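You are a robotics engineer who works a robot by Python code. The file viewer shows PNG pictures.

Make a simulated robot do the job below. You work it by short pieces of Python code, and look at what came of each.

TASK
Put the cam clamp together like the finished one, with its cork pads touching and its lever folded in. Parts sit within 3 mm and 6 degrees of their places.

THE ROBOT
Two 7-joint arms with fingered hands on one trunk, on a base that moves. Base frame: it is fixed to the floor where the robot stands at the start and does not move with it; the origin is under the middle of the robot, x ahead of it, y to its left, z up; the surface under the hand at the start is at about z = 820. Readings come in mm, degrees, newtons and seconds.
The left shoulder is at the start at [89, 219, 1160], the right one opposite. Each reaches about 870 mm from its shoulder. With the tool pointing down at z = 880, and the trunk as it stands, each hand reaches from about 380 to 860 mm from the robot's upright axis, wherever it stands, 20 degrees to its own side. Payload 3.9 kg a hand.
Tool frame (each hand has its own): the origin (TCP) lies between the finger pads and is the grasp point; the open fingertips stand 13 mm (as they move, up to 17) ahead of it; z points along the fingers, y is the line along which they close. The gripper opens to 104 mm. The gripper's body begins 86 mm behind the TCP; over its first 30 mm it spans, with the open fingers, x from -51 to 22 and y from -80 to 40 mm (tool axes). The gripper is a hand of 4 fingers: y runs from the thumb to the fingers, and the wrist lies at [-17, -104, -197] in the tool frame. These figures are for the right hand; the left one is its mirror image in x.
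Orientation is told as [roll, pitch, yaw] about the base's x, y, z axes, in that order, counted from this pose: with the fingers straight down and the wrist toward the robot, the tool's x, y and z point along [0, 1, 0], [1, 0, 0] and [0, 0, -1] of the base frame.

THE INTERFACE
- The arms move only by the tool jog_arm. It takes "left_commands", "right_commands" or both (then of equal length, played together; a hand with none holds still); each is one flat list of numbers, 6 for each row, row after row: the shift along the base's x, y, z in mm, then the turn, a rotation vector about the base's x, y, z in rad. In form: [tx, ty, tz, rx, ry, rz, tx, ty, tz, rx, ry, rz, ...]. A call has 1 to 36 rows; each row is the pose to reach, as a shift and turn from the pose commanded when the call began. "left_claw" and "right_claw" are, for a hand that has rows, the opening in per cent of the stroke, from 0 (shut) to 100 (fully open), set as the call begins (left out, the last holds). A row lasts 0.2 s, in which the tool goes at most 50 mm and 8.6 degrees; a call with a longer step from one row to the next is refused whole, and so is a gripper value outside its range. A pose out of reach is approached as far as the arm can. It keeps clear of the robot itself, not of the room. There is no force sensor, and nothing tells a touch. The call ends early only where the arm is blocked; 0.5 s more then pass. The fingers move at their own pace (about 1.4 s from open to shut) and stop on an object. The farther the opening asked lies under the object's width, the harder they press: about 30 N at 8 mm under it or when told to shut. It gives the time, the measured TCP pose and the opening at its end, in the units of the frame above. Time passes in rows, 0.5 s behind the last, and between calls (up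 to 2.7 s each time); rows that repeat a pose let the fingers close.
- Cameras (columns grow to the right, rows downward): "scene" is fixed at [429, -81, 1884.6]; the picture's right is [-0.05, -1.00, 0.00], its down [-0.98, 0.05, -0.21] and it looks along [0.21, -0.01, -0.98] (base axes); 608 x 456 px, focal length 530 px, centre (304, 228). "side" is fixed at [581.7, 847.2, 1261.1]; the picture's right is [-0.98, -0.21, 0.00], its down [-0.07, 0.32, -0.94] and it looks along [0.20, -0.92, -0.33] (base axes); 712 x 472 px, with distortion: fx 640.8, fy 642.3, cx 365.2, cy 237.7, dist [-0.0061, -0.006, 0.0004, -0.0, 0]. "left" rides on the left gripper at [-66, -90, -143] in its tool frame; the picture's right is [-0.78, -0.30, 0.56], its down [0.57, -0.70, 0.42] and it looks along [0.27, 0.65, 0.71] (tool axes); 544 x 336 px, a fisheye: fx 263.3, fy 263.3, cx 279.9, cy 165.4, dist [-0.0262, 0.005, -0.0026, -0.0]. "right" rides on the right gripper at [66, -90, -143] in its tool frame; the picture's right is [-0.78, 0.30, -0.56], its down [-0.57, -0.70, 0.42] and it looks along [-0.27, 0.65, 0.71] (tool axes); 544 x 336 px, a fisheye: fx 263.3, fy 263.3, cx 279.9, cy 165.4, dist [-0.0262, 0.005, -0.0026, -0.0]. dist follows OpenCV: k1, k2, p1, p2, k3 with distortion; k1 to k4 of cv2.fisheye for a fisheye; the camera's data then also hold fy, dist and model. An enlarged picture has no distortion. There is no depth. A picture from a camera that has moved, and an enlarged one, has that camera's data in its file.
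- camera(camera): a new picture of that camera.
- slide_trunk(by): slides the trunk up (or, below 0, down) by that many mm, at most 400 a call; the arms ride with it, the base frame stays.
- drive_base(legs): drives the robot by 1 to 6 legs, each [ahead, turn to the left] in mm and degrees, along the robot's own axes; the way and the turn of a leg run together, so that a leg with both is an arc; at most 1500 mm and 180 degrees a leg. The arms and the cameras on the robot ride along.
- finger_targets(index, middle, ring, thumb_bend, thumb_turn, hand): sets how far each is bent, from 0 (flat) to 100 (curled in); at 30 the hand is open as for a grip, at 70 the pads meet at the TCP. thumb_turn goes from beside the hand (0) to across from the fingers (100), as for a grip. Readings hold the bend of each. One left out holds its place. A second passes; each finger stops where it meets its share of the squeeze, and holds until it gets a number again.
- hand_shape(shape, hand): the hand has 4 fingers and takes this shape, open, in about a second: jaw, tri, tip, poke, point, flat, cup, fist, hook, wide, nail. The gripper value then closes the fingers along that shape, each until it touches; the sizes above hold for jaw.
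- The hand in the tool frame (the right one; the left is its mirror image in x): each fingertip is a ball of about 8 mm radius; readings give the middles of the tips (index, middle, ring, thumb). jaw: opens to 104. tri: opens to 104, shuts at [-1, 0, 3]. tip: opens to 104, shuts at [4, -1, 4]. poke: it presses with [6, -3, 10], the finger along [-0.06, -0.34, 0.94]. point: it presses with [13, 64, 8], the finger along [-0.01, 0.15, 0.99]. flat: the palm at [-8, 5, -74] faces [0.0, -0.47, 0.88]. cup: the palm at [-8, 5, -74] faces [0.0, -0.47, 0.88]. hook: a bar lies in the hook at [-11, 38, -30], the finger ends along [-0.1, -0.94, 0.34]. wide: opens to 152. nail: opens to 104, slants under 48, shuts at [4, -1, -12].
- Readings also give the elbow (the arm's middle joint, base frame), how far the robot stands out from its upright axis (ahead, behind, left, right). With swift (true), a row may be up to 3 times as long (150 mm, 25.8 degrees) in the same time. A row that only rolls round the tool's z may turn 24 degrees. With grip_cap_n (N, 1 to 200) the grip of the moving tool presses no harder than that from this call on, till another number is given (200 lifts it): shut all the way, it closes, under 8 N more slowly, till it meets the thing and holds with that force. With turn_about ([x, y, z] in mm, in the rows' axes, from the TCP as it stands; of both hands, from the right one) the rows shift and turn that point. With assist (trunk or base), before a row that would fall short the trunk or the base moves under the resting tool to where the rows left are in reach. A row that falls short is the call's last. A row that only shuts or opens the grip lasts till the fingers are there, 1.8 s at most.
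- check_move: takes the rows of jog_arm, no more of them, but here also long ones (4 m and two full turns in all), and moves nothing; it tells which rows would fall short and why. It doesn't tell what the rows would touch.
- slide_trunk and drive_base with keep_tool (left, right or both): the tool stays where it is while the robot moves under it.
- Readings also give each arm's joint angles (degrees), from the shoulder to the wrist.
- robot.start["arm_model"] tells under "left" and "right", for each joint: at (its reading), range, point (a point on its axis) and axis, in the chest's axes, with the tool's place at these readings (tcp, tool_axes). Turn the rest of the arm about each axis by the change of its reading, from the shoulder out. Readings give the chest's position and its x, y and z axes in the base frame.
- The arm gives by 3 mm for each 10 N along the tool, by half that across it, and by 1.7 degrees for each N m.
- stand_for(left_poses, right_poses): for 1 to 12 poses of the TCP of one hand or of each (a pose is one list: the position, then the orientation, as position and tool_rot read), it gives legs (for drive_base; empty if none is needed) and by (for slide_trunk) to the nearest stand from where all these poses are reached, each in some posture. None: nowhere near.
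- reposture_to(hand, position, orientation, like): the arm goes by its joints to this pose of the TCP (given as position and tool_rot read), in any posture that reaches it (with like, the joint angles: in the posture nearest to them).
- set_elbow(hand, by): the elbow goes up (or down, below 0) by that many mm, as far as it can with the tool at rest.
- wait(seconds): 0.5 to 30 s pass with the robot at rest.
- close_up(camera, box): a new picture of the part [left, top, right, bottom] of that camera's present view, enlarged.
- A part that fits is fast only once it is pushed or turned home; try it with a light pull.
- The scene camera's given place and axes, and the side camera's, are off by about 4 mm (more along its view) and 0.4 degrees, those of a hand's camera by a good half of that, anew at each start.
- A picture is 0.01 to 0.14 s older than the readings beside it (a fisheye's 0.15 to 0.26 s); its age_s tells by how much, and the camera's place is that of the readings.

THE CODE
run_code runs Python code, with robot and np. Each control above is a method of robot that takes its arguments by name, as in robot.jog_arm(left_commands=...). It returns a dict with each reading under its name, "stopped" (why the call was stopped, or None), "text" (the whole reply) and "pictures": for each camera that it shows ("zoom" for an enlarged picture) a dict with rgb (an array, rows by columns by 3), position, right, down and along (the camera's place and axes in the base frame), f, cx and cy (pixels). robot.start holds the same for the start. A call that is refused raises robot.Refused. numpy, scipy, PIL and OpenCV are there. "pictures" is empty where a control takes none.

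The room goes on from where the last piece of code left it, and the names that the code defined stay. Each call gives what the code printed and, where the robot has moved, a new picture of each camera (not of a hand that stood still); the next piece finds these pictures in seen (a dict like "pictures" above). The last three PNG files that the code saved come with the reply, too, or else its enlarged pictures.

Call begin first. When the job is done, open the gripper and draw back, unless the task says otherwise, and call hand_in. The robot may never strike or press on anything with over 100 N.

Request:
begin()

```text
The code runs in /workdir/runs/start0.
clock: 0.0
left_position: [593.3, 55.8, 1146.9]
left_tool_rot: [0.0, -0.1, 0.0]
left_grip_width: 103.7
left_shape: jaw
left_bend: [30.0, 30.0, 30.0, 30.0, 98.0]
left_fingertips: [[-11.0, 58.1, 3.1], [11.0, 60.1, 4.3], [35.5, 60.0, -0.1], [-0.1, -61.2, 1.4]]
left_joint angles: [70.7, 34.6, -33.5, 106.2, 47.0, -111.5, 59.0]
left_elbow: [365.2, 309.3, 1115.1]
right_position: [514.8, -362.9, 1103.1]
right_tool_rot: [0.1, 0.0, -0.2]
right_grip_width: 103.6
right_shape: jaw
right_bend: [30.0, 30.0, 30.0, 30.0, 98.0]
right_fingertips: [[12.5, 59.0, 3.4], [-11.4, 60.0, 4.1], [-35.5, 58.1, -0.1], [-0.5, -60.1, 1.1]]
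right_joint angles: [44.6, 118.9, -32.3, 126.8, 97.6, -55.3, 37.8]
right_elbow: [72.5, -480.8, 1284.4]
trunk travel left (down, up): [-600.0, 340.0]
robot x, y, heading: [0.6, -1.6, 0.1]
stands out: [671.0, 235.0, 379.0, 560.0]
chest position: [1.0, 0.2, 1147.3]
chest axes: [[1.0, 0.0, -0.0002], [0.0, 1.0, 0.0001], [0.0002, -0.0001, 1.0]]
at 0 s; pictures: scene, right, left, side
```

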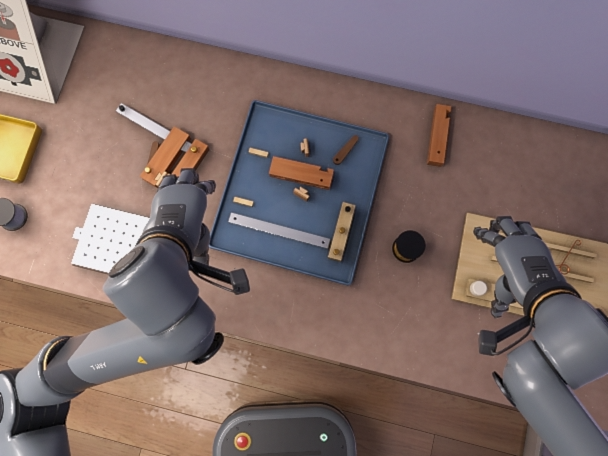

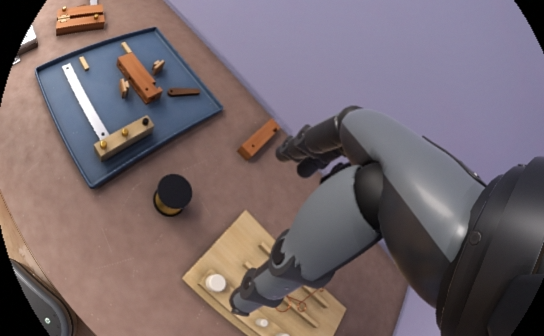

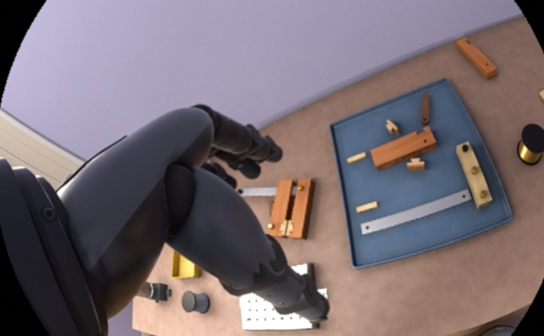

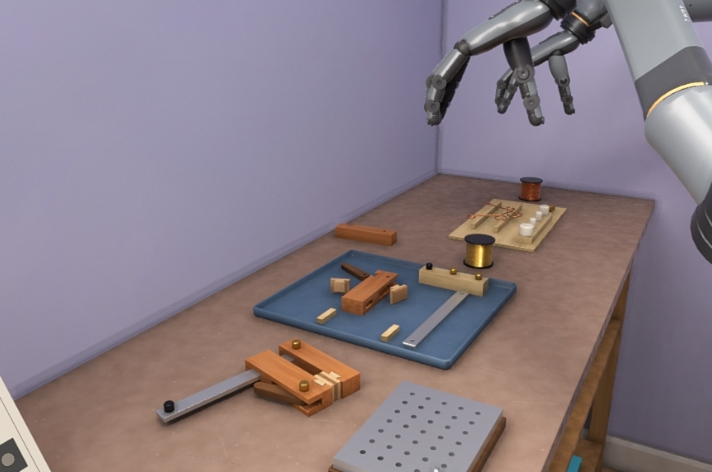

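```python
print(robot.start.keys())
from PIL import Image
def save(p,name):
    Image.fromarray(p['rgb']).save(name)
r=robot.close_up(camera='scene',box=[200,90,400,290]); save(r['pictures']['zoom'],'a.png'); print(r['text']); print({k:v for k,v in r['pictures']['zoom'].items() if k!='rgb'}, r['pictures']['zoom']['rgb'].shape)
r=robot.close_up(camera='side',box=[140,320,380,440]); save(r['pictures']['zoom'],'b.png')
r=robot.close_up(camera='side',box=[290,230,520,370]); save(r['pictures']['zoom'],'c.png')
```

```text
dict_keys(['stopped', 'text', 'clock', 'left_position', 'left_tool_rot', 'left_grip_width', 'left_shape', 'left_bend', 'left_fingertips', 'left_joint angles', 'left_elbow', 'right_position', 'right_tool_rot', 'right_grip_width', 'right_shape', 'right_bend', 'right_fingertips', 'right_joint angles', 'right_elbow', 'trunk travel left (down, up)', 'robot x, y, heading', 'stands out', 'chest position', 'chest axes', 'pictures', 'arm_model'])
2.28 times; it has an f, cx and cy of its own
{'position': array([ 429. ,  -81. , 1884.6]), 'right': array([-0.0513, -0.9987,  0.    ]), 'down': array([-0.9772,  0.0502, -0.2063]), 'along': array([ 0.206 , -0.0106, -0.9785]), 'f': 1209.2, 'cx': 313.1, 'cy': 314.6, 'age_s': 0.115} (456, 608, 3)
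at 0 s; pictures: a.png, b.png, c.png
```

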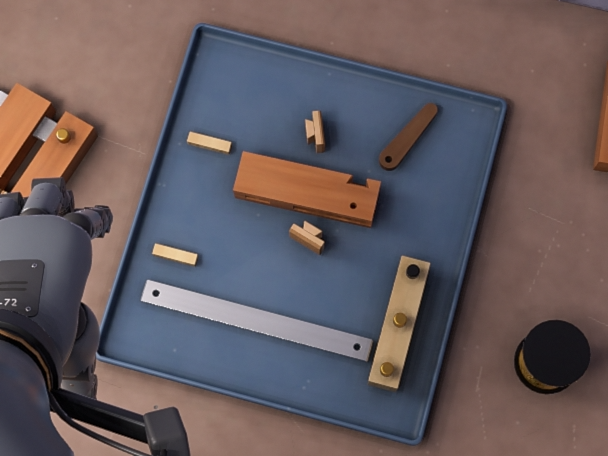

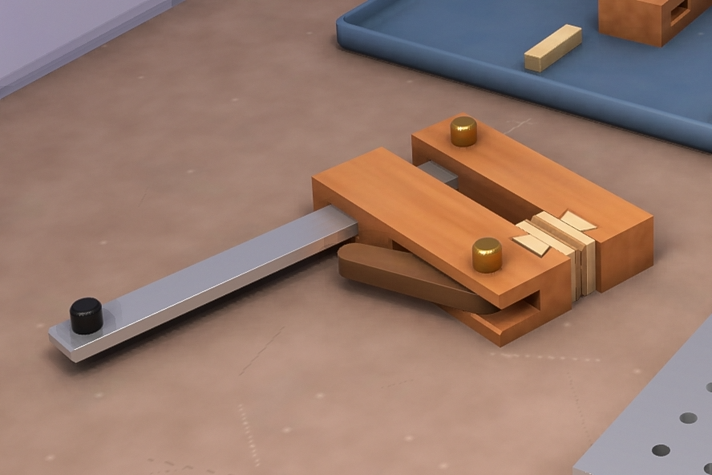

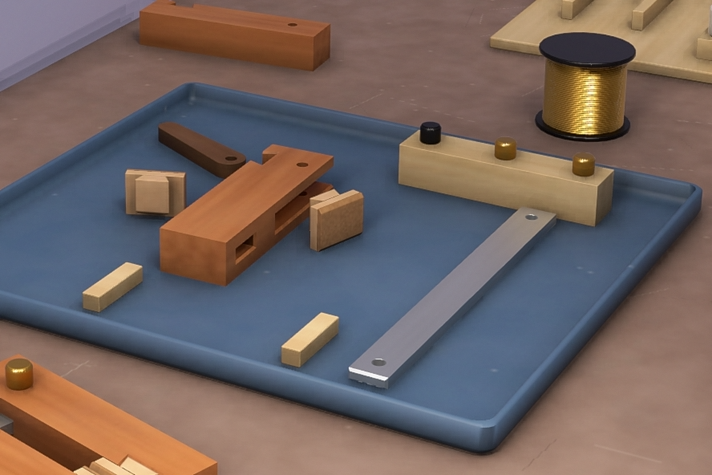

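```python
def zoom(cam,box,name):
    r=robot.close_up(camera=cam,box=box); p=r['pictures']['zoom']; save(p,name); return p
z1=zoom('scene',[0,0,140,110],'a.png')
z2=zoom('scene',[260,125,365,205],'b.png')
z3=zoom('scene',[390,95,490,175],'c.png')
print(robot.start['arm_model'])
```

```text
{'left': {'at': [70.73, 34.61, -33.51, 106.25, 47.01, -111.55, 58.96], 'range': [[-66.0, 170.0], [-23.0, 147.0], [-147.0, 147.0], [2.0, 144.0], [-164.0, 164.0], [-115.0, 115.0], [-172.0, 172.0]], 'point': [[69.8, 153.7, 0.1], [89.2, 219.1, 13.2], [167.3, 252.0, -5.2], [362.5, 307.3, -32.0], [409.5, 225.2, 30.0], [489.1, 72.3, 196.6], [522.3, 72.3, 152.7]], 'axis': [[0.0001, -0.9554, -0.2954], [0.3299, -0.2789, 0.9019], [-0.9007, -0.3791, 0.2123], [0.0536, -0.5818, -0.8116], [-0.1619, 0.7969, -0.582], [-0.6842, -0.5157, -0.5158], [-0.602, 0.0, 0.7985]], 'slides': [False, False, False, False, False, False, False], 'tcp': [593.6, 55.5, 0.1], 'tool_axes': [[0.0, 1.0, 0.0], [1.0, 0.0, 0.0002], [0.0002, 0.0, -1.0]]}, 'right': {'at': [44.57, 118.95, -32.33, 126.82, 97.61, -55.34, 37.84], 'range': [[-66.0, 170.0], [-23.0, 147.0], [-147.0, 147.0], [2.0, 144.0], [-164.0, 164.0], [-115.0, 115.0], [-172.0, 172.0]], 'point': [[69.8, -153.4, 0.1], [84.2, -221.2, 5.7], [71.8, -298.6, 42.9], [71.7, -480.4, 136.8], [179.6, -447.5, 144.5], [409.4, -379.5, 152.7], [442.5, -379.4, 108.8]], 'axis': [[-0.0001, -0.9553, 0.2956], [-0.7123, -0.2074, -0.6705], [-0.1431, -0.8923, 0.4281], [-0.1997, 0.4497, 0.8706], [0.8618, 0.5035, -0.0624], [0.4887, -0.7908, 0.3684], [0.602, 0.0001, -0.7985]], 'slides': [False, False, False, False, False, False, False], 'tcp': [513.9, -362.6, -43.8], 'tool_axes': [[0.0014, 1.0, 0.0011], [1.0, -0.0014, 0.0002], [0.0002, 0.0011, -1.0]]}}
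at 0 s; pictures: a.png, b.png, c.png
```

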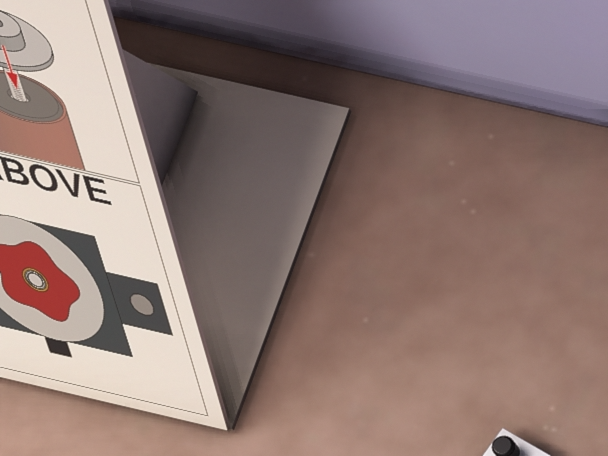

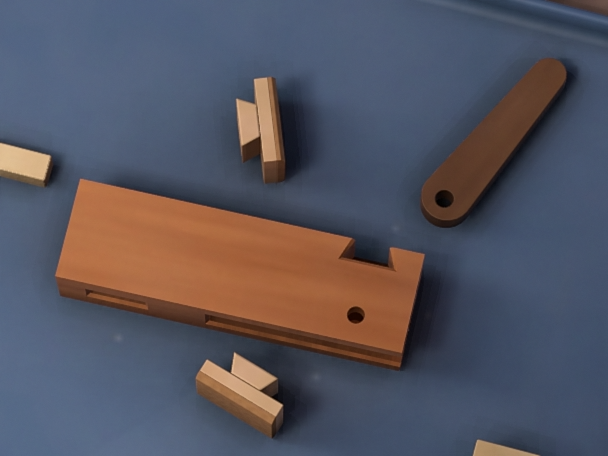

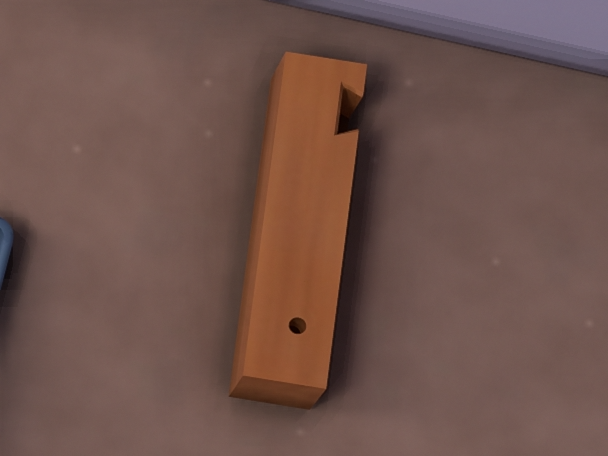

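```python
import cv2
from scipy.spatial.transform import Rotation as Rot
np.set_printoptions(precision=2,suppress=True,linewidth=150)
R0=np.array([[0,1,0],[1,0,0],[0,0,-1.]]).T
def rpy2R(rpy): return Rot.from_euler('xyz',rpy,degrees=True).as_matrix()@R0
def R2rpy(R): return Rot.from_matrix(R@R0.T).as_euler('xyz',degrees=True)
S=dict(robot.start)
def upd(r):
    for k,v in r.items():
        if k not in('pictures',): S[k]=v
    if r.get('stopped'): print('STOPPED',r['stopped'])
    return r
def pose(h): return np.array(S[h+'_position'],float), rpy2R(S[h+'_tool_rot'])
CMD={h:pose(h) for h in('left','right')}
def show(h):
    print(h,np.array(S[h+'_position']),np.array(S[h+'_tool_rot']),'w',S[h+'_grip_width'],'cmd',CMD[h][0],R2rpy(CMD[h][1]),'t',S['clock'])
def rows_to(h,p,R,step=40,astep=7,hold=0,n=None):
    p0,Rc=CMD[h]
    d=np.array(p,float)-p0; rv=Rot.from_matrix(R@Rc.T).as_rotvec()
    if n is None: n=max(1,int(np.ceil(np.linalg.norm(d)/step)),int(np.ceil(np.degrees(np.linalg.norm(rv))/astep)))
    rows=[np.r_[d*i/n,rv*i/n] for i in range(1,n+1)]+[np.r_[d,rv]]*hold
    return rows
def move(h,p=None,R=None,claw=None,step=40,astep=7,hold=0,**kw):
    if p is None: p=CMD[h][0]
    if R is None: R=CMD[h][1]
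    p=np.array(p,float)
    if np.array(R).shape==(3,): R=rpy2R(R)
    rows=rows_to(h,p,R,step,astep,hold)
    if len(rows)>36:
        p0,Rc=CMD[h]; rv=Rot.from_matrix(R@Rc.T).as_rotvec()
        r=move(h,(p0+p)/2,Rot.from_rotvec(rv/2).as_matrix()@Rc,claw,step,astep,0,**kw)
        if r.get('stopped'): return r
        return move(h,p,R,None,step,astep,hold,**kw)
    a={h+'_commands':[float(x) for x in np.concatenate(rows)]}
    if claw is not None: a[h+'_claw']=float(claw)
    r=upd(robot.jog_arm(**a,**kw))
    if r.get('stopped'):
        print(r['text']); CMD[h]=pose(h)
    else: CMD[h]=(p,R)
    return r
def check(h,p,R):
    if np.array(R).shape==(3,): R=rpy2R(R)
    rows=rows_to(h,p,R,n=8)
    r=robot.check_move(**{h+'_commands':[float(x) for x in np.concatenate(rows)]}); print(r['text']); return r
check('left',[520,300,1120],[0,0,20])
r=move('left',[520,300,1120],[0,0,20]); print(r['text'])
```

```text
every row is in reach
left fingertips at the last pose, as now bent (base frame): [[580.0, 308.0, 1117.0], [573.0, 330.0, 1116.0], [565.0, 353.0, 1120.0], [464.0, 279.0, 1119.0]]
clock: 1.9
left_position: [518.7, 299.5, 1121.1]
left_tool_rot: [-0.5, -0.1, 20.1]
left_grip_width: 103.7
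left_shape: jaw
left_bend: [30.0, 30.0, 30.0, 30.0, 98.0]
left_fingertips: [[-11.0, 58.1, 3.1], [11.0, 60.1, 4.3], [35.5, 60.0, -0.1], [-0.1, -61.2, 1.4]]
left_joint angles: [45.9, 92.6, -21.0, 130.3, 74.9, -90.5, 70.4]
left_elbow: [161.7, 497.2, 1197.4]
right_position: [514.4, -362.6, 1103.3]
right_tool_rot: [0.1, 0.0, -0.2]
right_grip_width: 103.6
right_shape: jaw
right_bend: [30.0, 30.0, 30.0, 30.0, 98.0]
right_fingertips: [[12.5, 59.0, 3.4], [-11.4, 60.0, 4.1], [-35.5, 59.9, 0.2], [-0.5, -60.1, 1.1]]
right_joint angles: [44.5, 118.9, -32.4, 126.8, 97.5, -55.3, 37.8]
right_elbow: [72.5, -480.8, 1284.4]
left joints allow a turn about the tool's z of: [150.0, -130.0]
trunk travel left (down, up): [-600.0, 340.0]
robot x, y, heading: [0.6, -1.6, 0.1]
stands out: [591.0, 235.0, 566.0, 560.0]
chest position: [-0.2, 1.3, 1147.9]
chest axes: [[1.0, 0.0002, 0.0004], [-0.0002, 1.0, -0.0002], [-0.0004, 0.0002, 1.0]]
at 2 s; pictures: scene, left, side
```

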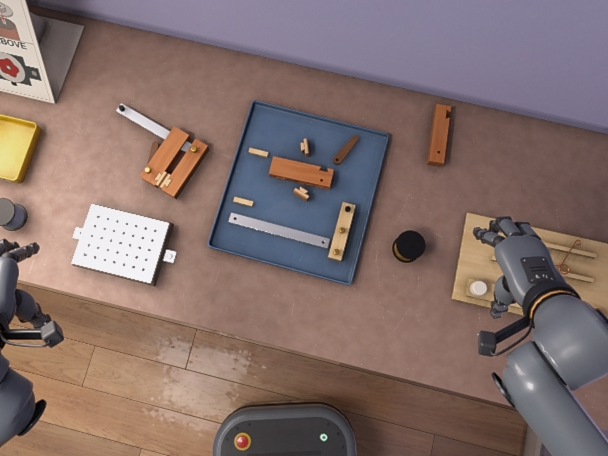

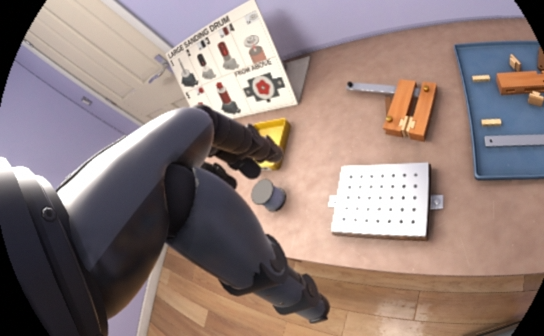

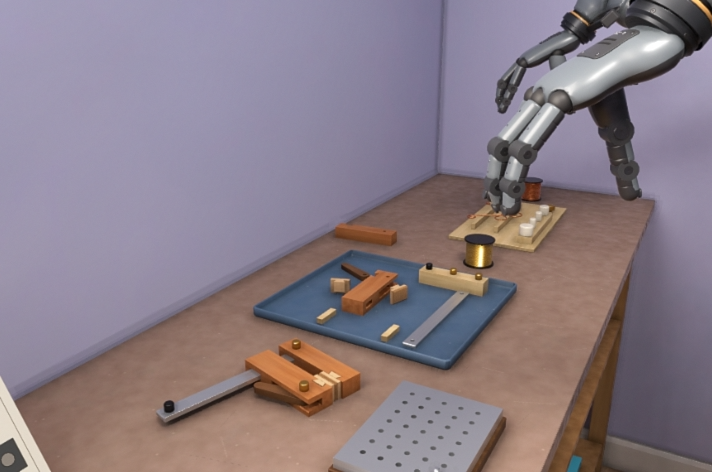

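```python
zf=zoom('scene',[100,95,235,200],'a.png')
zs=zoom('side',[235,330,370,425],'b.png')
zs2=zoom('side',[310,250,430,330],'c.png')
```

```text
at 2 s; pictures: a.png, b.png, c.png
```

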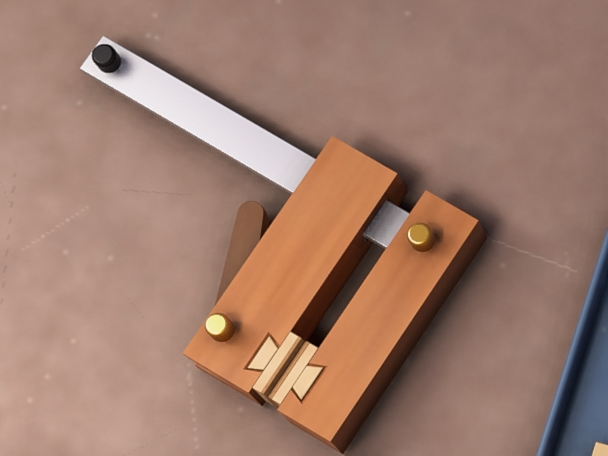

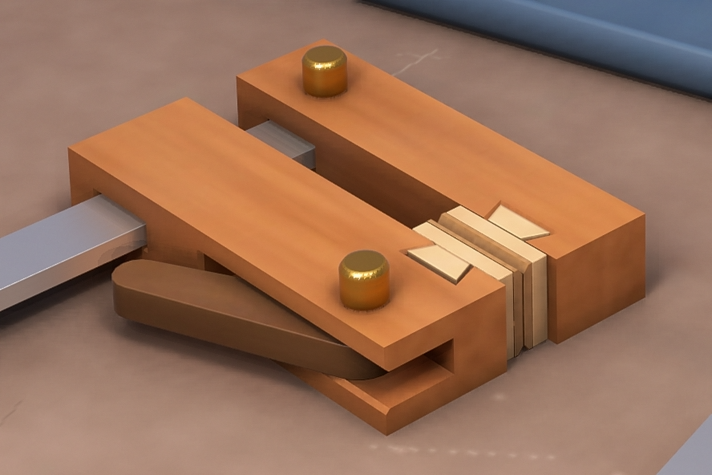

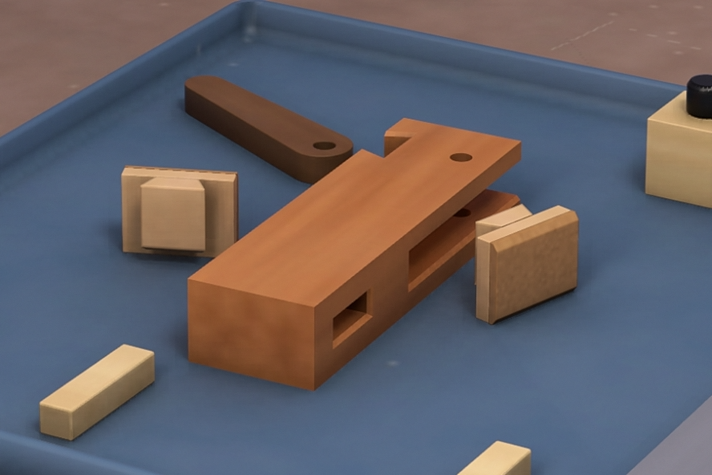

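```python
import time
zs3=zoom('side',[315,200,435,280],'a.png')
zs4=zoom('side',[385,250,505,330],'b.png')
zs5=zoom('side',[310,290,430,370],'c.png')
```

```text
at 2 s; pictures: a.png, b.png, c.png
```

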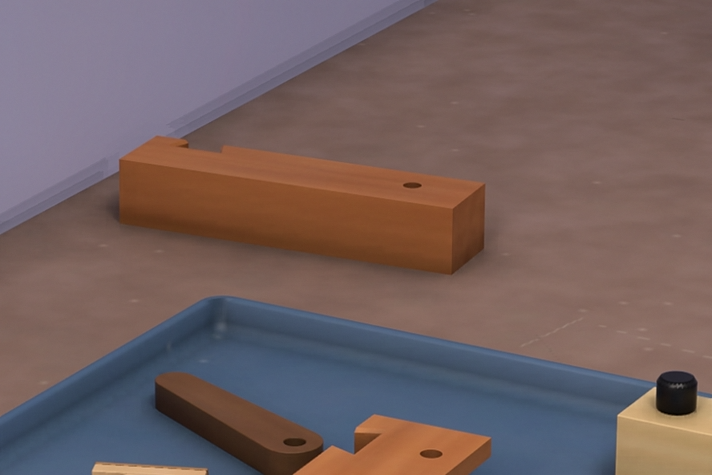

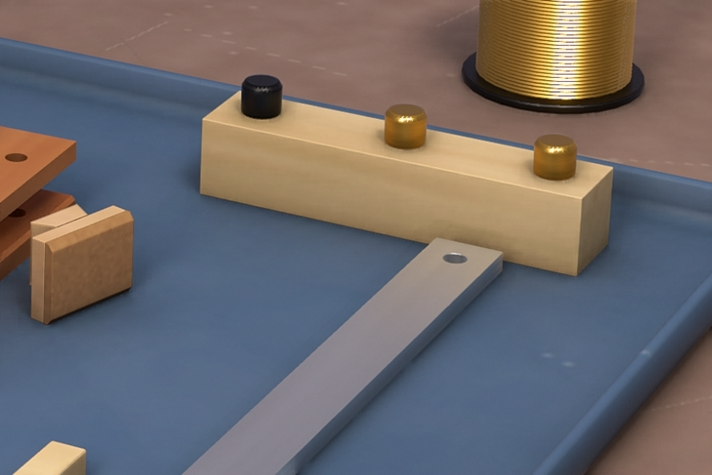

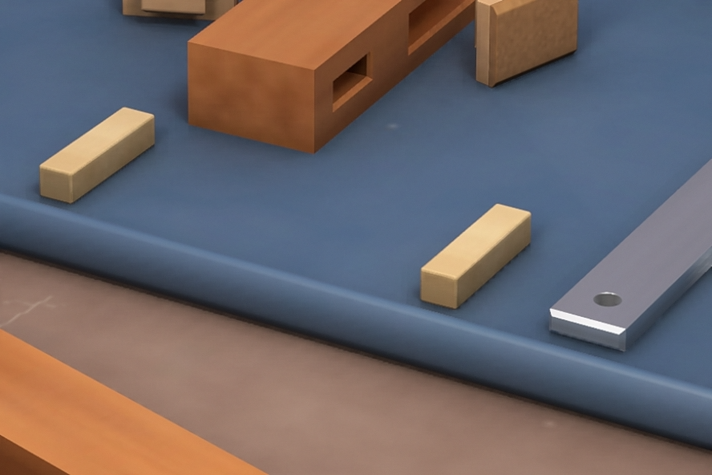

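```python
zt1=zoom('scene',[215,160,316,236],'a.png')
zt2=zoom('scene',[285,190,386,266],'b.png')
zt3=zoom('scene',[125,122,226,198],'c.png')
def ray(p,uv):
    d=p['along']+p['right']*(uv[0]-p['cx'])/p['f']+p['down']*(uv[1]-p['cy'])/p['f']
    return np.array(p['position'],float),d/np.linalg.norm(d)
def atz(p,uv,z):
    o,d=ray(p,uv); return o+d*(z-o[2])/d[2]
def tri(*obs):
    A=np.zeros((3,3));b=np.zeros(3);rs=[ray(p,uv) for p,uv in obs]
    for o,d in rs:
        M=np.eye(3)-np.outer(d,d);A+=M;b+=M@o
    x=np.linalg.solve(A,b)
    return x,[round(float(np.linalg.norm(np.cross(x-o,d))),2) for o,d in rs]
def proj(p,X):
    v=np.array(X,float)-p['position']; z=v@p['along']
    return np.stack([p['cx']+p['f']*(v@p['right'])/z,p['cy']+p['f']*(v@p['down'])/z],-1)
print('slide jaw top corners')
for a,b in [((80,180),(188,278)),((56,276),(315,307)),((402,350),(522,141)),((424,255),(405,119)),((356,315),(461,157))]:
    print(tri((z2,a),(zs2,b)))
print('bottom')
for a,b in [((60,295),(314,390))]:
    print(tri((z2,a),(zs2,b)))
print('fixed')
for a,b in [((286,52),(119,159)),((243,376),(453,208)),((327,388),(485,183)),((297,325),(412,185)),((230,396),(451,274))]:
    print(tri((z3,a),(zs3,b)))
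```

```text
slide jaw top corners
(array([803.98, -36.33, 845.42]), [2.56, 2.56])
(array([767.99, -26.35, 845.22]), [2.33, 2.33])
(array([ 733.97, -148.93,  844.94]), [2.2, 2.2])
(array([ 769.58, -158.99,  844.54]), [2.6, 2.6])
(array([ 748.38, -133.22,  844.96]), [2.73, 2.73])
bottom
(array([768.28, -26.31, 821.56]), [2.32, 2.32])
fixed
(array([ 905.36, -387.04,  839.69]), [2.8, 2.8])
(array([ 780.45, -358.46,  839.97]), [3.16, 3.16])
(array([ 774.43, -388.6 ,  839.46]), [3.1, 3.1])
(array([ 798.74, -380.09,  839.84]), [2.98, 2.98])
(array([ 780.97, -359.29,  815.79]), [3.14, 3.14])
at 2 s; pictures: a.png, b.png, c.png
```

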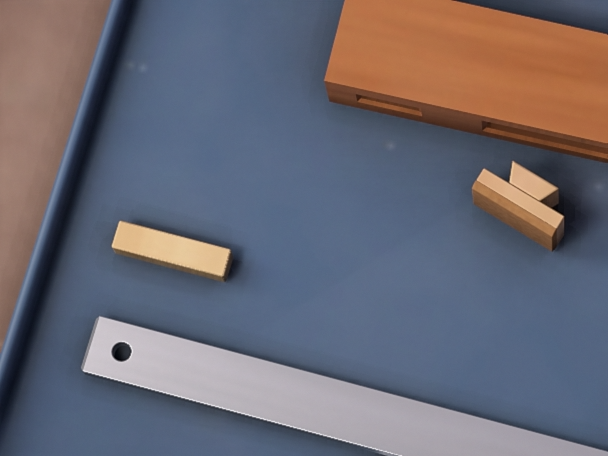

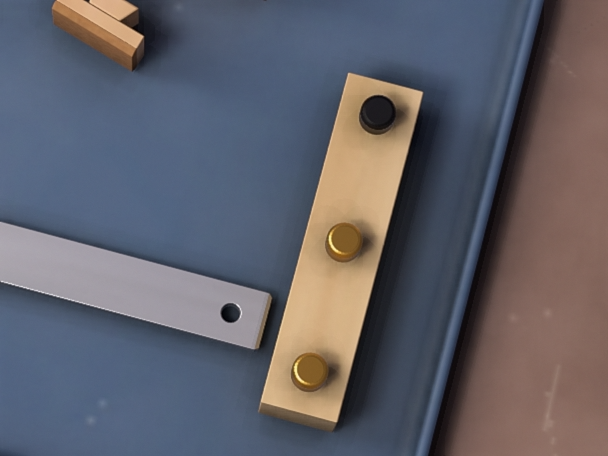

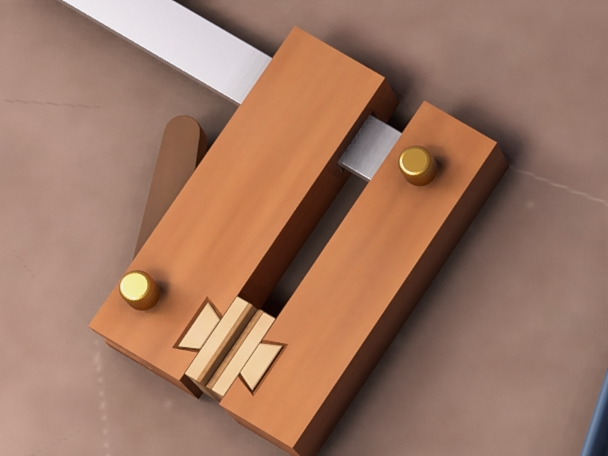

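```python
sc=seen['scene']; sd=seen['side']
print({k:v for k,v in seen['left'].items() if k!='rgb'})
print('edge',[atz(sc,uv,816) for uv in [(70,300),(300,357),(490,404)]])
print('wall',[atz(sc,uv,816) for uv in [(100,20),(350,78),(600,132)]])
print('tray',[atz(sc,uv,832) for uv in [(253,100),(390,133),(352,285),(209,246)]])
print('spool',atz(sc,(410,244),865),'board',[atz(sc,uv,826) for uv in [(467,213),(452,299)]],'plate',[atz(sc,uv,840) for uv in [(170,222),(152,283)]])
print('bar',tri((zt1,(121,351)),(zs5,(607,299))),tri((zt2,(231,312)),(zs4,(455,258))))
print('bar corners',tri((zt1,(100,317)),(zs5,(551,309))),tri((zt1,(85,372)),(zs5,(626,329))),tri((zt2,(267,293)),(zs4,(437,238))),tri((zt2,(254,348)),(zs4,(502,252))))
print('stick',tri((zt1,(120,221)),(zs5,(421,269))),tri((zt1,(112,247)),(zs5,(457,279))),tri((zt1,(231,250)),(zs5,(497,204))))
print('pins',[tri((zt2,a),(zs4,b)) for a,b in [((378,112),(262,81)),((343,240),(405,110)),((309,370),(555,141))]])
print('block',[tri((zt2,a),(zs4,b)) for a,b in [((348,73),(202,119)),((261,402),(582,198)),((336,422),(612,168))]])
print('lever',tri((z2,(443,198)),(zs2,(324,146))))
print('pads',tri((z2,(255,79)),(zs2,(122,168))),tri((z2,(263,161)),(zs2,(235,172))))
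```

```text
{'position': array([ 456.9,  207.3, 1265.8]), 'right': array([-0.01, -0.83, -0.55]), 'down': array([-0.85,  0.29, -0.43]), 'along': array([ 0.52,  0.47, -0.71]), 'f': 263.3, 'cx': 279.9, 'cy': 165.4, 'fy': 263.3, 'dist': array([-0.03,  0.01, -0.  , -0.  ]), 'model': 'fisheye', 'age_s': 0.209}
edge [array([530.88, 382.85, 816.  ]), array([396.46, -71.5 , 816.  ]), array([ 289.87, -432.34,  816.  ])]
wall [array([1154.06,  340.33,  816.  ]), array([ 984.07, -210.41,  816.  ]), array([ 831.24, -736.29,  816.  ])]
tray [array([935.41,   2.11, 832.  ]), array([ 845.71, -283.97,  832.  ]), array([ 530.32, -181.56,  832.  ]), array([623.41, 100.59, 832.  ])]
spool [ 601.15 -297.1   865.  ] board [array([ 666.12, -428.18,  826.  ]), array([ 493.02, -378.34,  826.  ])] plate [array([675.14, 177.1 , 840.  ]), array([553.69, 212.42, 840.  ])]
bar (array([681.15,  47.48, 827.68]), [2.51, 2.51]) (array([ 623.74, -130.24,  826.79]), [2.97, 2.97])
bar corners (array([693.5 ,  54.43, 827.3 ]), [2.48, 2.48]) (array([674.74,  59.97, 827.07]), [2.67, 2.67]) (array([ 629.62, -142.78,  826.86]), [2.97, 2.97]) (array([ 611.13, -137.29,  826.69]), [3.06, 3.06])
stick (array([726.27,  46.49, 830.13]), [2.43, 2.43]) (array([717.1 ,  49.44, 830.05]), [2.32, 2.32]) (array([714.14,   8.77, 829.96]), [2.49, 2.49])
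pins [(array([ 684.11, -181.81,  854.51]), [3.18, 3.18]), (array([ 641.37, -167.32,  854.74]), [3.4, 3.4]), (array([ 598.53, -153.41,  854.58]), [3.4, 3.4])]
block [(array([ 700.44, -173.57,  844.52]), [3.02, 3.02]), (array([ 590.08, -137.59,  844.77]), [3.23, 3.23]), (array([ 582.42, -161.95,  844.33]), [3.44, 3.44])]
lever (array([ 795.69, -168.39,  830.01]), [2.52, 2.52])
pads (array([ 839.05, -101.48,  846.64]), [2.68, 2.68]) (array([ 806.98, -102.79,  847.77]), [2.58, 2.58])
at 2 s; pictures: none, as the robot has not moved
```

```python
for nm,h,ps in [('fixed','right',[[840,-378,830,0,0,77]]),('lever','right',[[835,-190,830,0,0,55]]),('pad far','right',[[825,-100,840,0,0,0]]),('pad far L','left',[[825,-100,840,0,0,-85]]),('pins','right',[[684,-182,850,0,0,0],[598,-153,850,0,0,0]]),('bar','left',[[652,-41,825,0,0,-17]]),('strip R','right',[[450,-130,830,0,0,73],[450,-130,830,0,0,-16]]),('strip R2','right',[[450,-130,830,0,0,-106]]),('strip L','left',[[520,0,830,0,0,-17],[540,80,830,0,0,-17],[480,40,830,0,0,-106]])]:
    r=robot.stand_for(**{h+'_poses':ps}); print(nm,r['text'])
```

```text
fixed legs: [[0.0, -76.0], [309.2, 0.0], [0.0, 136.0]]
by: -100.0
lever legs: [[0.0, -45.0], [106.1, 0.0], [0.0, 75.0]]
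by: -100.0
pad far legs: [[0.0, 26.6], [167.7, 0.0], [0.0, -26.6]]
by: 0.0
pad far L legs: [[150.0, 0.0], [0.0, -30.0]]
by: -100.0
pins legs: []
by: 0.0
bar legs: [[0.0, -90.0], [75.0, 0.0], [0.0, 90.0]]
by: 0.0
strip R legs: []
by: 0.0
strip R2 legs: []
by: 0.0
strip L legs: []
by: 0.0
at 2 s; pictures: scene, side
```

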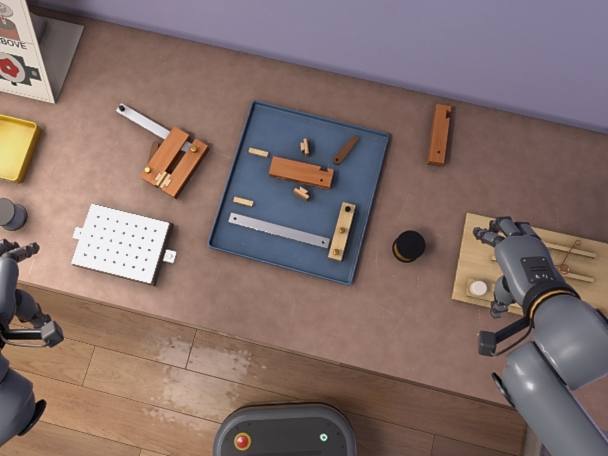

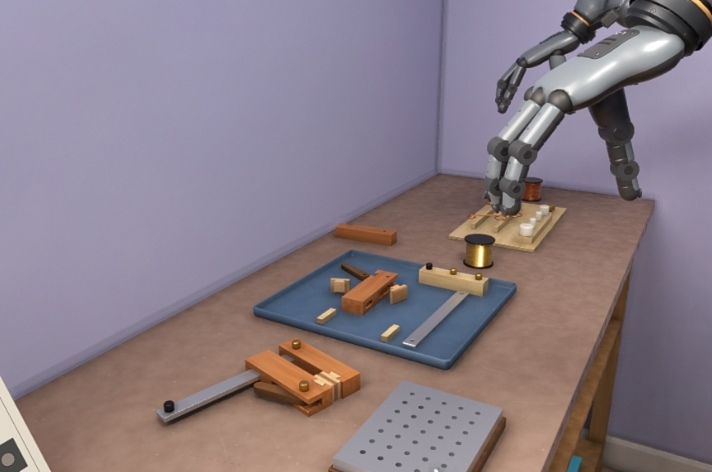

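```python
check('left',[660,90,960],[0,0,-17])
r=move('left',[660,90,960],[0,0,-17],hold=3); show('left')
p=robot.camera(camera='left')['pictures']['left']; print({k:v for k,v in p.items() if k!='rgb'})
zz=zoom('left',[300,40,540,200],'a.png'); print({k:v for k,v in zz.items() if k!='rgb'})
```

```text
every row is in reach
left fingertips at the last pose, as now bent (base frame): [[713.0, 61.0, 957.0], [721.0, 82.0, 956.0], [728.0, 105.0, 960.0], [603.0, 107.0, 959.0]]
left [660.4  89.3 959.8] [ -0.1   0.1 -17.2] w 103.7 cmd [660.  90. 960.] [  0.   0. -17.] t 4.4
{'position': array([ 554.5,   52.9, 1104.7]), 'right': array([-0.51, -0.66, -0.56]), 'down': array([-0.5 ,  0.75, -0.42]), 'along': array([ 0.7 ,  0.06, -0.72]), 'f': 263.3, 'cx': 279.9, 'cy': 165.4, 'fy': 263.3, 'dist': array([-0.03,  0.01, -0.  , -0.  ]), 'model': 'fisheye', 'age_s': 0.216}
{'position': array([ 554.5,   52.9, 1104.7]), 'right': array([-0.51, -0.66, -0.56]), 'down': array([-0.5 ,  0.75, -0.42]), 'along': array([ 0.7 ,  0.06, -0.72]), 'f': 230.5, 'cx': 49.5, 'cy': 494.2, 'age_s': 0.216}
at 4 s; pictures: scene, left, side, a.png
```

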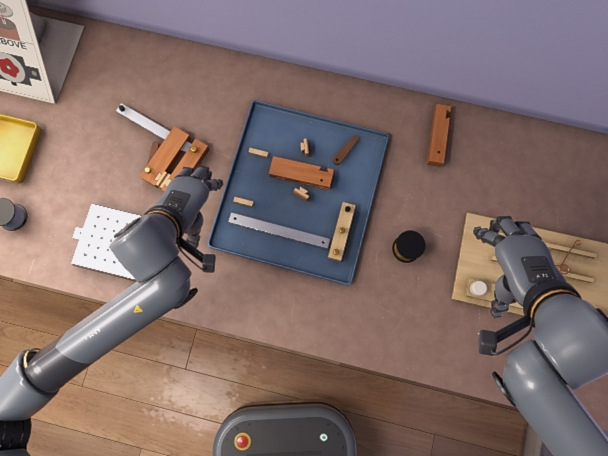

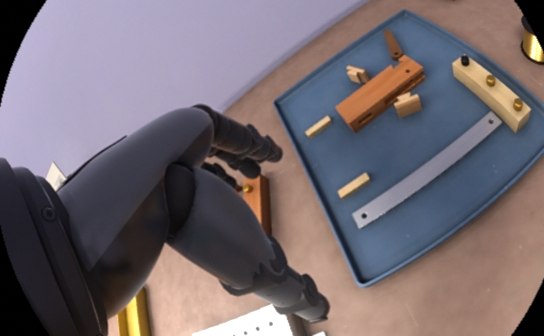

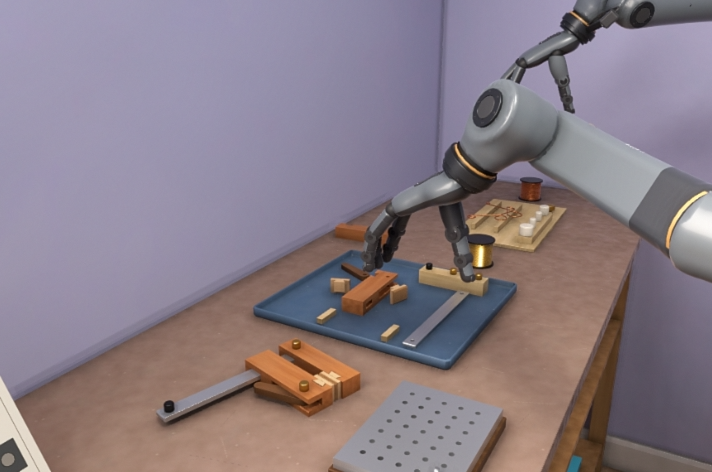

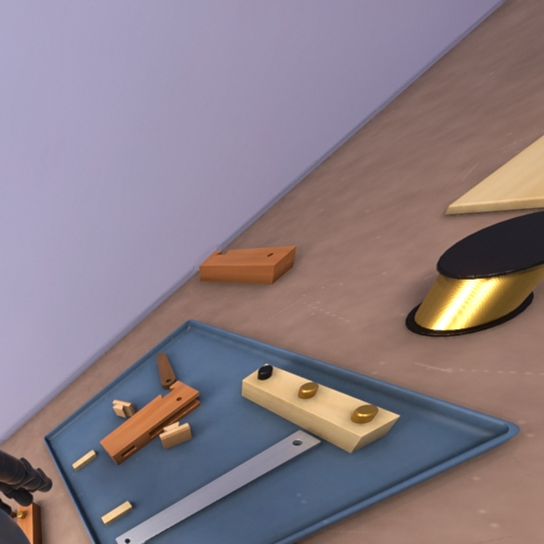

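```python
from scipy.optimize import least_squares
from scipy import ndimage as ndi
import pickle
SIZE={'scene':(608,456),'side':(712,472),'left':(544,336),'right':(544,336)}
CAL={c:np.zeros(6) for c in SIZE}   # dp (cam frame), dr (cam frame)
def camRT(p,cal=None):
    M=np.stack([p['right'],p['down'],p['along']],1).astype(float)
    U,_,Vt=np.linalg.svd(M); M=U@Vt
    o=np.array(p['position'],float)
    if cal is None: cal=CAL[p['cam']] if 'cam' in p else np.zeros(6)
    return M@Rot.from_rotvec(cal[3:6]).as_matrix(), o+M@cal[:3]
def proj(p,X,cal=None):
    M,o=camRT(p,cal); v=(np.array(X,float)-o)@M
    if p.get('model')=='fisheye':
        r=np.hypot(v[...,0],v[...,1]); th=np.arctan2(r,v[...,2]); k=p['dist']
        td=th*(1+k[0]*th**2+k[1]*th**4+k[2]*th**6+k[3]*th**8)
        return np.stack([p['cx']+p['f']*td*v[...,0]/r,p['cy']+p['f']*td*v[...,1]/r],-1)
    return np.stack([p['cx']+p['f']*v[...,0]/v[...,2],p['cy']+p['f']*v[...,1]/v[...,2]],-1)
def ray(p,uv):
    M,o=camRT(p); d=M@np.array([(uv[0]-p['cx'])/p['f'],(uv[1]-p['cy'])/p['f'],1]); return o,d/np.linalg.norm(d)
RAW={}
def raw(cam):
    p=robot.camera(camera=cam)['pictures'][cam]; p['cam']=cam; RAW[cam]=p; return p
def zoom(cam,box,name=None):
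    r=robot.close_up(camera=cam,box=[int(round(b)) for b in box]); p=r['pictures']['zoom']; p['cam']=cam
    if name: save(p,name)
    return p
def look(cam,X,rad,name=None,fresh=True):
    p=raw(cam) if (cam not in RAW or (fresh and cam in('left','right'))) else RAW[cam]
    X=np.atleast_2d(np.array(X,float)); M,o=camRT(p)
    pts=[]
    for x in X:
        d=x-o; d/=np.linalg.norm(d); a=np.cross(d,M[:,1]); a/=np.linalg.norm(a); b=np.cross(d,a)
        pts+=[x+rad*(np.cos(t)*a+np.sin(t)*b) for t in np.linspace(0,2*np.pi,12,endpoint=False)]
    uv=proj(p,np.array(pts)); W,H=SIZE[cam]
    box=[max(0,uv[:,0].min()),max(0,uv[:,1].min()),min(W,uv[:,0].max()),min(H,uv[:,1].max())]
    if box[2]-box[0]<8 or box[3]-box[1]<8: return None
    return zoom(cam,box,name)
for p_,c_ in [(z2,'scene'),(z3,'scene'),(zt1,'scene'),(zt2,'scene'),(zt3,'scene'),(zf,'scene'),(zs,'side'),(zs2,'side'),(zs3,'side'),(zs4,'side'),(zs5,'side')]: p_['cam']=c_
TG={'slide':([769,-93,835],72),'block':([641,-167,835],68),'barL':([675,30,825],40),'barR':([630,-110,825],40),'fixed':([840,-388,828],72),'model':([775,165,830],85)}
DATA=[]
def collect(cam,names,tag):
    raw(cam)
    for n in names:
        try: p=look(cam,*TG[n],fresh=False)
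        except robot.Refused as e: print(e); p=None
        if p is not None: p['tag']=tag; p['tg']=n; DATA.append(p)
def sheet(ps,name,w=400,cols=3):
    ims=[]
    for p in ps:
        im=p['rgb'] if isinstance(p,dict) else p
        s=w/max(im.shape[:2]); im=cv2.resize(im,None,fx=s,fy=s,interpolation=cv2.INTER_AREA)
        c=np.zeros((w,w,3),np.uint8); c[:im.shape[0],:im.shape[1]]=im[:w,:w]; ims.append(c)
    while len(ims)%cols: ims.append(np.zeros((w,w,3),np.uint8))
    Image.fromarray(np.vstack([np.hstack(ims[i:i+cols]) for i in range(0,len(ims),cols)])).save(name)
collect('left',['slide','block','barL','barR','fixed'],'L1')
sheet(DATA,'a.png')
print([(p['tg'],p['f'],p['rgb'].shape) for p in DATA])
```

```text
[('slide', 1043.2, (544, 544, 3)), ('block', 506.9, (544, 544, 3)), ('barL', 1707.2, (544, 544, 3)), ('barR', 1107.7, (544, 544, 3)), ('fixed', 1090.8, (544, 544, 3))]
at 4 s; pictures: a.png
```

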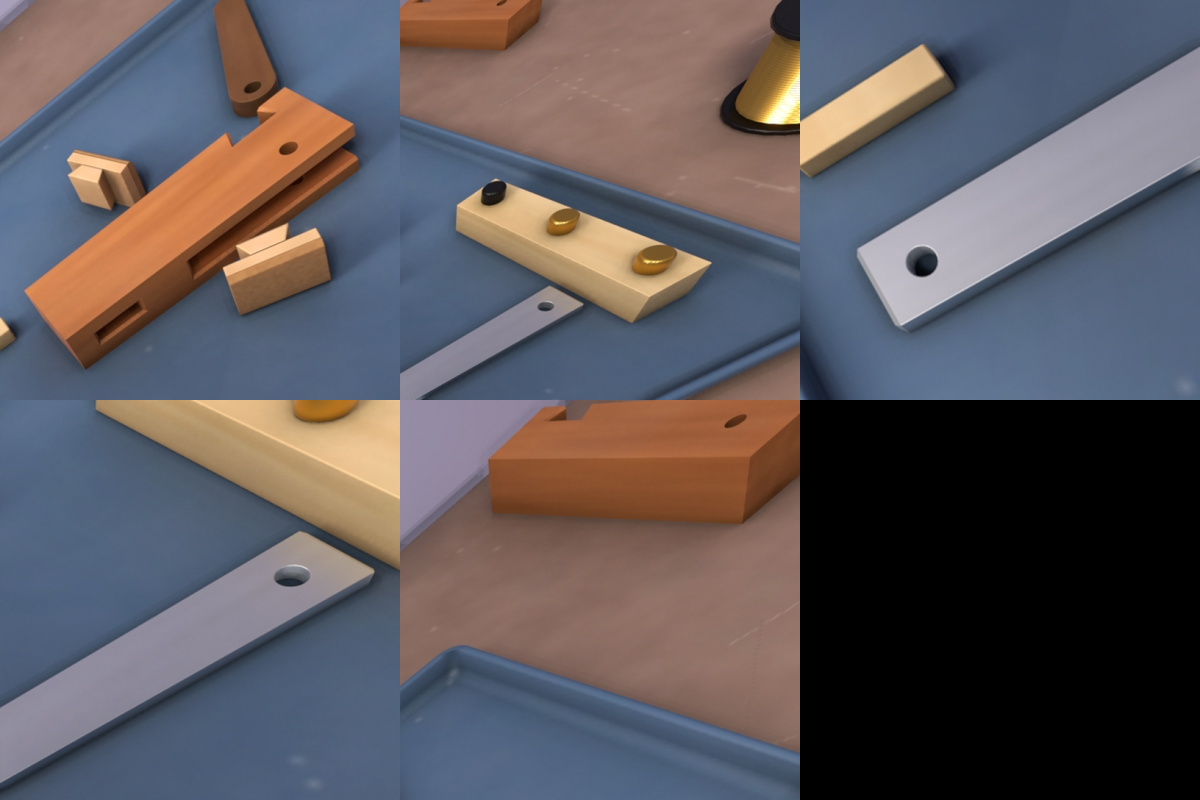

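```python
def reachable(h,p,R):
    if np.array(R).shape==(3,): R=rpy2R(R)
    rows=rows_to(h,p,R,n=8)
    r=robot.check_move(**{h+'_commands':[float(x) for x in np.concatenate(rows)]})
    ok=r['text'].startswith('every row')
    if not ok: print(r['text'])
    return ok
for tag,p,o in [('L2',[610,0,960],[0,0,10]),('L3',[640,70,935],[0,0,-55]),('L4',[600,60,1000],[-20,0,-10]),('L5',[640,80,990],[0,20,15]),('L6',[620,60,930],[15,-15,-20])]:
    if reachable('left',p,o):
        move('left',p,o,hold=5); robot_r=upd(robot.wait(seconds=0.5)); show('left')
        collect('left',['slide','block','barL','barR','fixed'],tag)
sheet([p for p in DATA if p['tg'] in('slide','block')],'a.png',300,4)
```

```text
left [610.3  -1.7 959.8] [-0.1 -0.2  9.9] w 103.7 cmd [610.   0. 960.] [ 0.  0. 10.] t 6.9
left [640.7  68.4 934.4] [ -0.1  -0.4 -55.1] w 103.7 cmd [640.  70. 935.] [  0.   0. -55.] t 10.4
left [ 600.4   58.  1000.7] [-20.1   0.1 -10.1] w 103.7 cmd [ 600.   60. 1000.] [-20.   0. -10.] t 13.6
left [639.4  78.3 988.7] [-0.1 20.  14.8] w 103.7 cmd [640.  80. 990.] [ 0. 20. 15.] t 16.4
left [621.5  59.  930.4] [ 15.  -14.9 -19.7] w 103.7 cmd [620.  60. 930.] [ 15. -15. -20.] t 19.6
at 20 s; pictures: scene, left, side, a.png
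```

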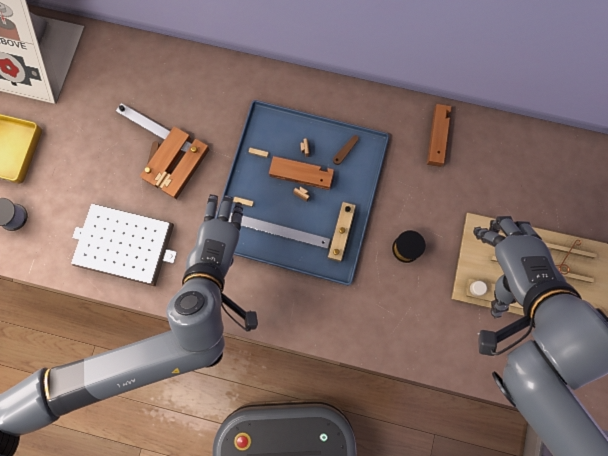

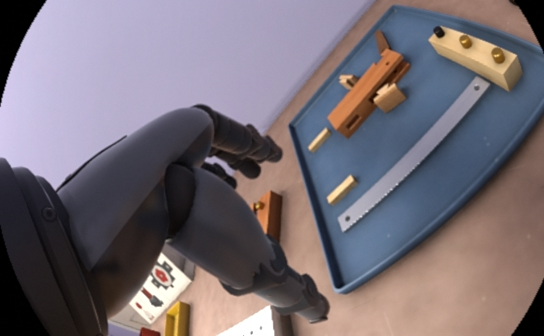

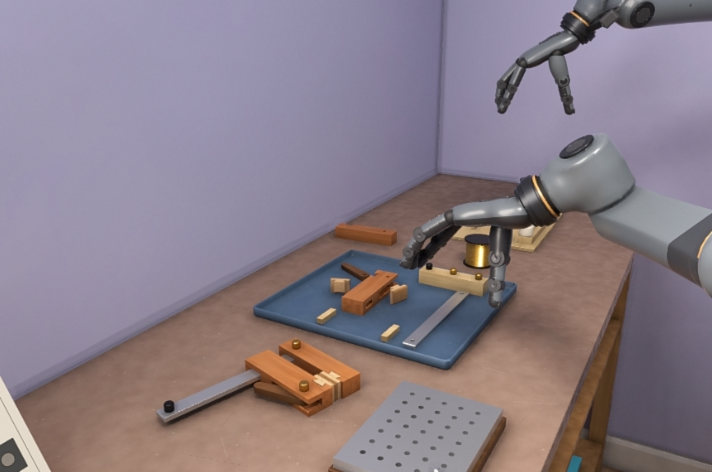

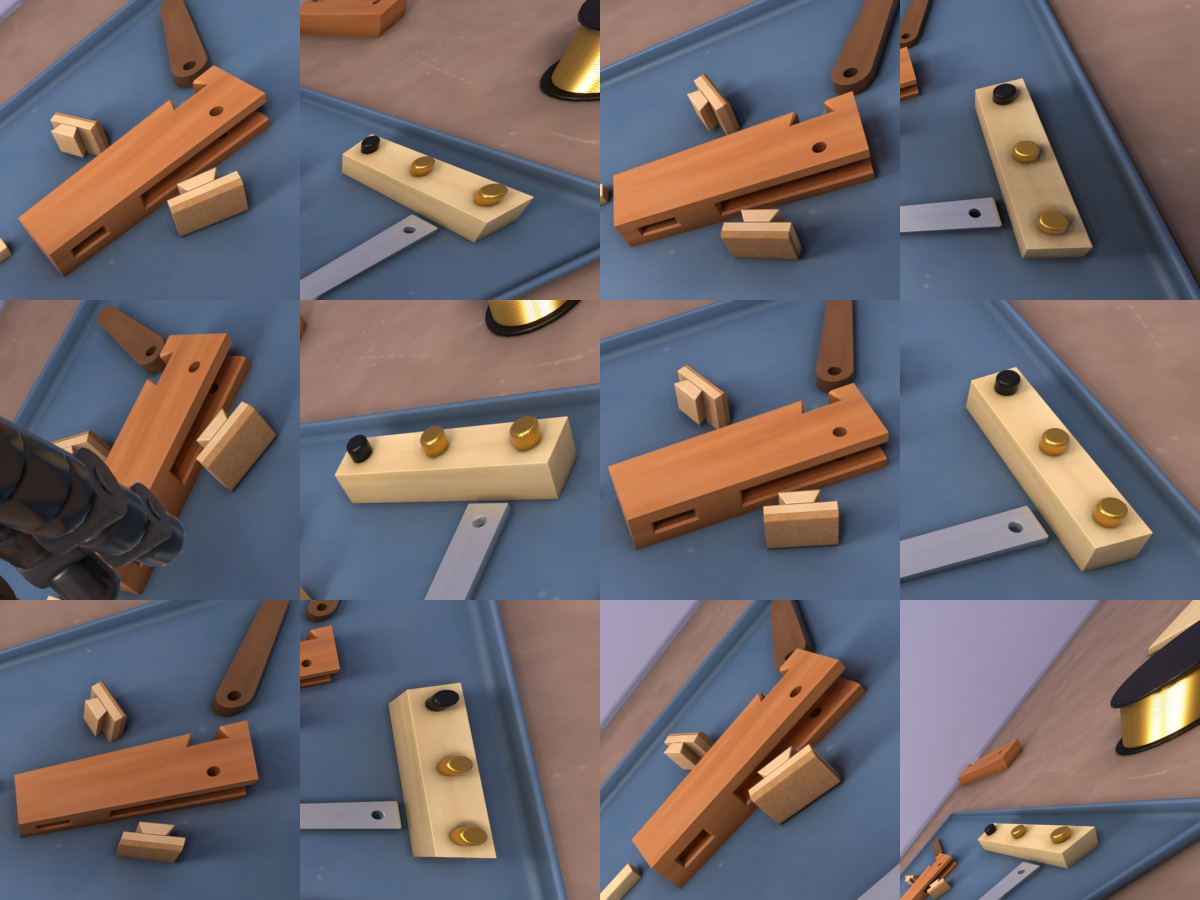

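```python
LPARK=([500,330,1050],[0,0,0])
move('left',[600,120,1000],[0,0,-10]); move('left',*LPARK)
collect('scene',['slide','block','barL','barR','fixed','model'],'S'); collect('side',['slide','block','barL','barR','fixed','model'],'D')
for tag,p,o in [('R1',[660,-230,970],[0,0,10]),('R2',[620,-170,960],[0,0,-15]),('R3',[660,-230,950],[0,0,50]),('R4',[600,-200,1000],[20,0,0]),('R5',[660,-240,1000],[0,20,-15]),('R6',[640,-220,950],[-12,-12,10]),('R7',[730,-430,970],[0,0,-10])]:
    if reachable('right',p,o):
        move('right',p,o,hold=5); upd(robot.wait(seconds=0.5)); show('right')
        collect('right',['slide','block','barL','barR','fixed'],tag)
sheet([p for p in DATA if p['tg'] in('slide','fixed') and p['cam']=='right'],'a.png',300,4)
```

```text
right [ 661.3 -227.6  970.8] [0.1 0.  9.9] w 103.9 cmd [ 660. -230.  970.] [ 0.  0. 10.] t 25.6
right [ 620.7 -169.2  960.2] [ -0.3  -0.3 -15. ] w 103.9 cmd [ 620. -170.  960.] [  0.   0. -15.] t 27.9
right [ 659.6 -230.1  950.4] [-0.1  0.  50.1] w 103.9 cmd [ 660. -230.  950.] [ 0.  0. 50.] t 31.5
right [ 598.3 -199.6  999.2] [19.9 -0.2  0.1] w 103.9 cmd [ 600. -200. 1000.] [20.  0.  0.] t 34.7
right [ 659.2 -240.6 1000.5] [ -0.1  20.1 -15. ] w 103.9 cmd [ 660. -240. 1000.] [  0.  20. -15.] t 37.3
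right [ 640.5 -219.   950. ] [-11.9 -11.9  10. ] w 103.9 cmd [ 640. -220.  950.] [-12. -12.  10.] t 40.3
right [ 731.  -428.4  971.8] [-0.4 -0.1 -9.7] w 103.9 cmd [ 730. -430.  970.] [  0.   0. -10.] t 43.1
at 43 s; pictures: scene, right, left, side, a.png
```

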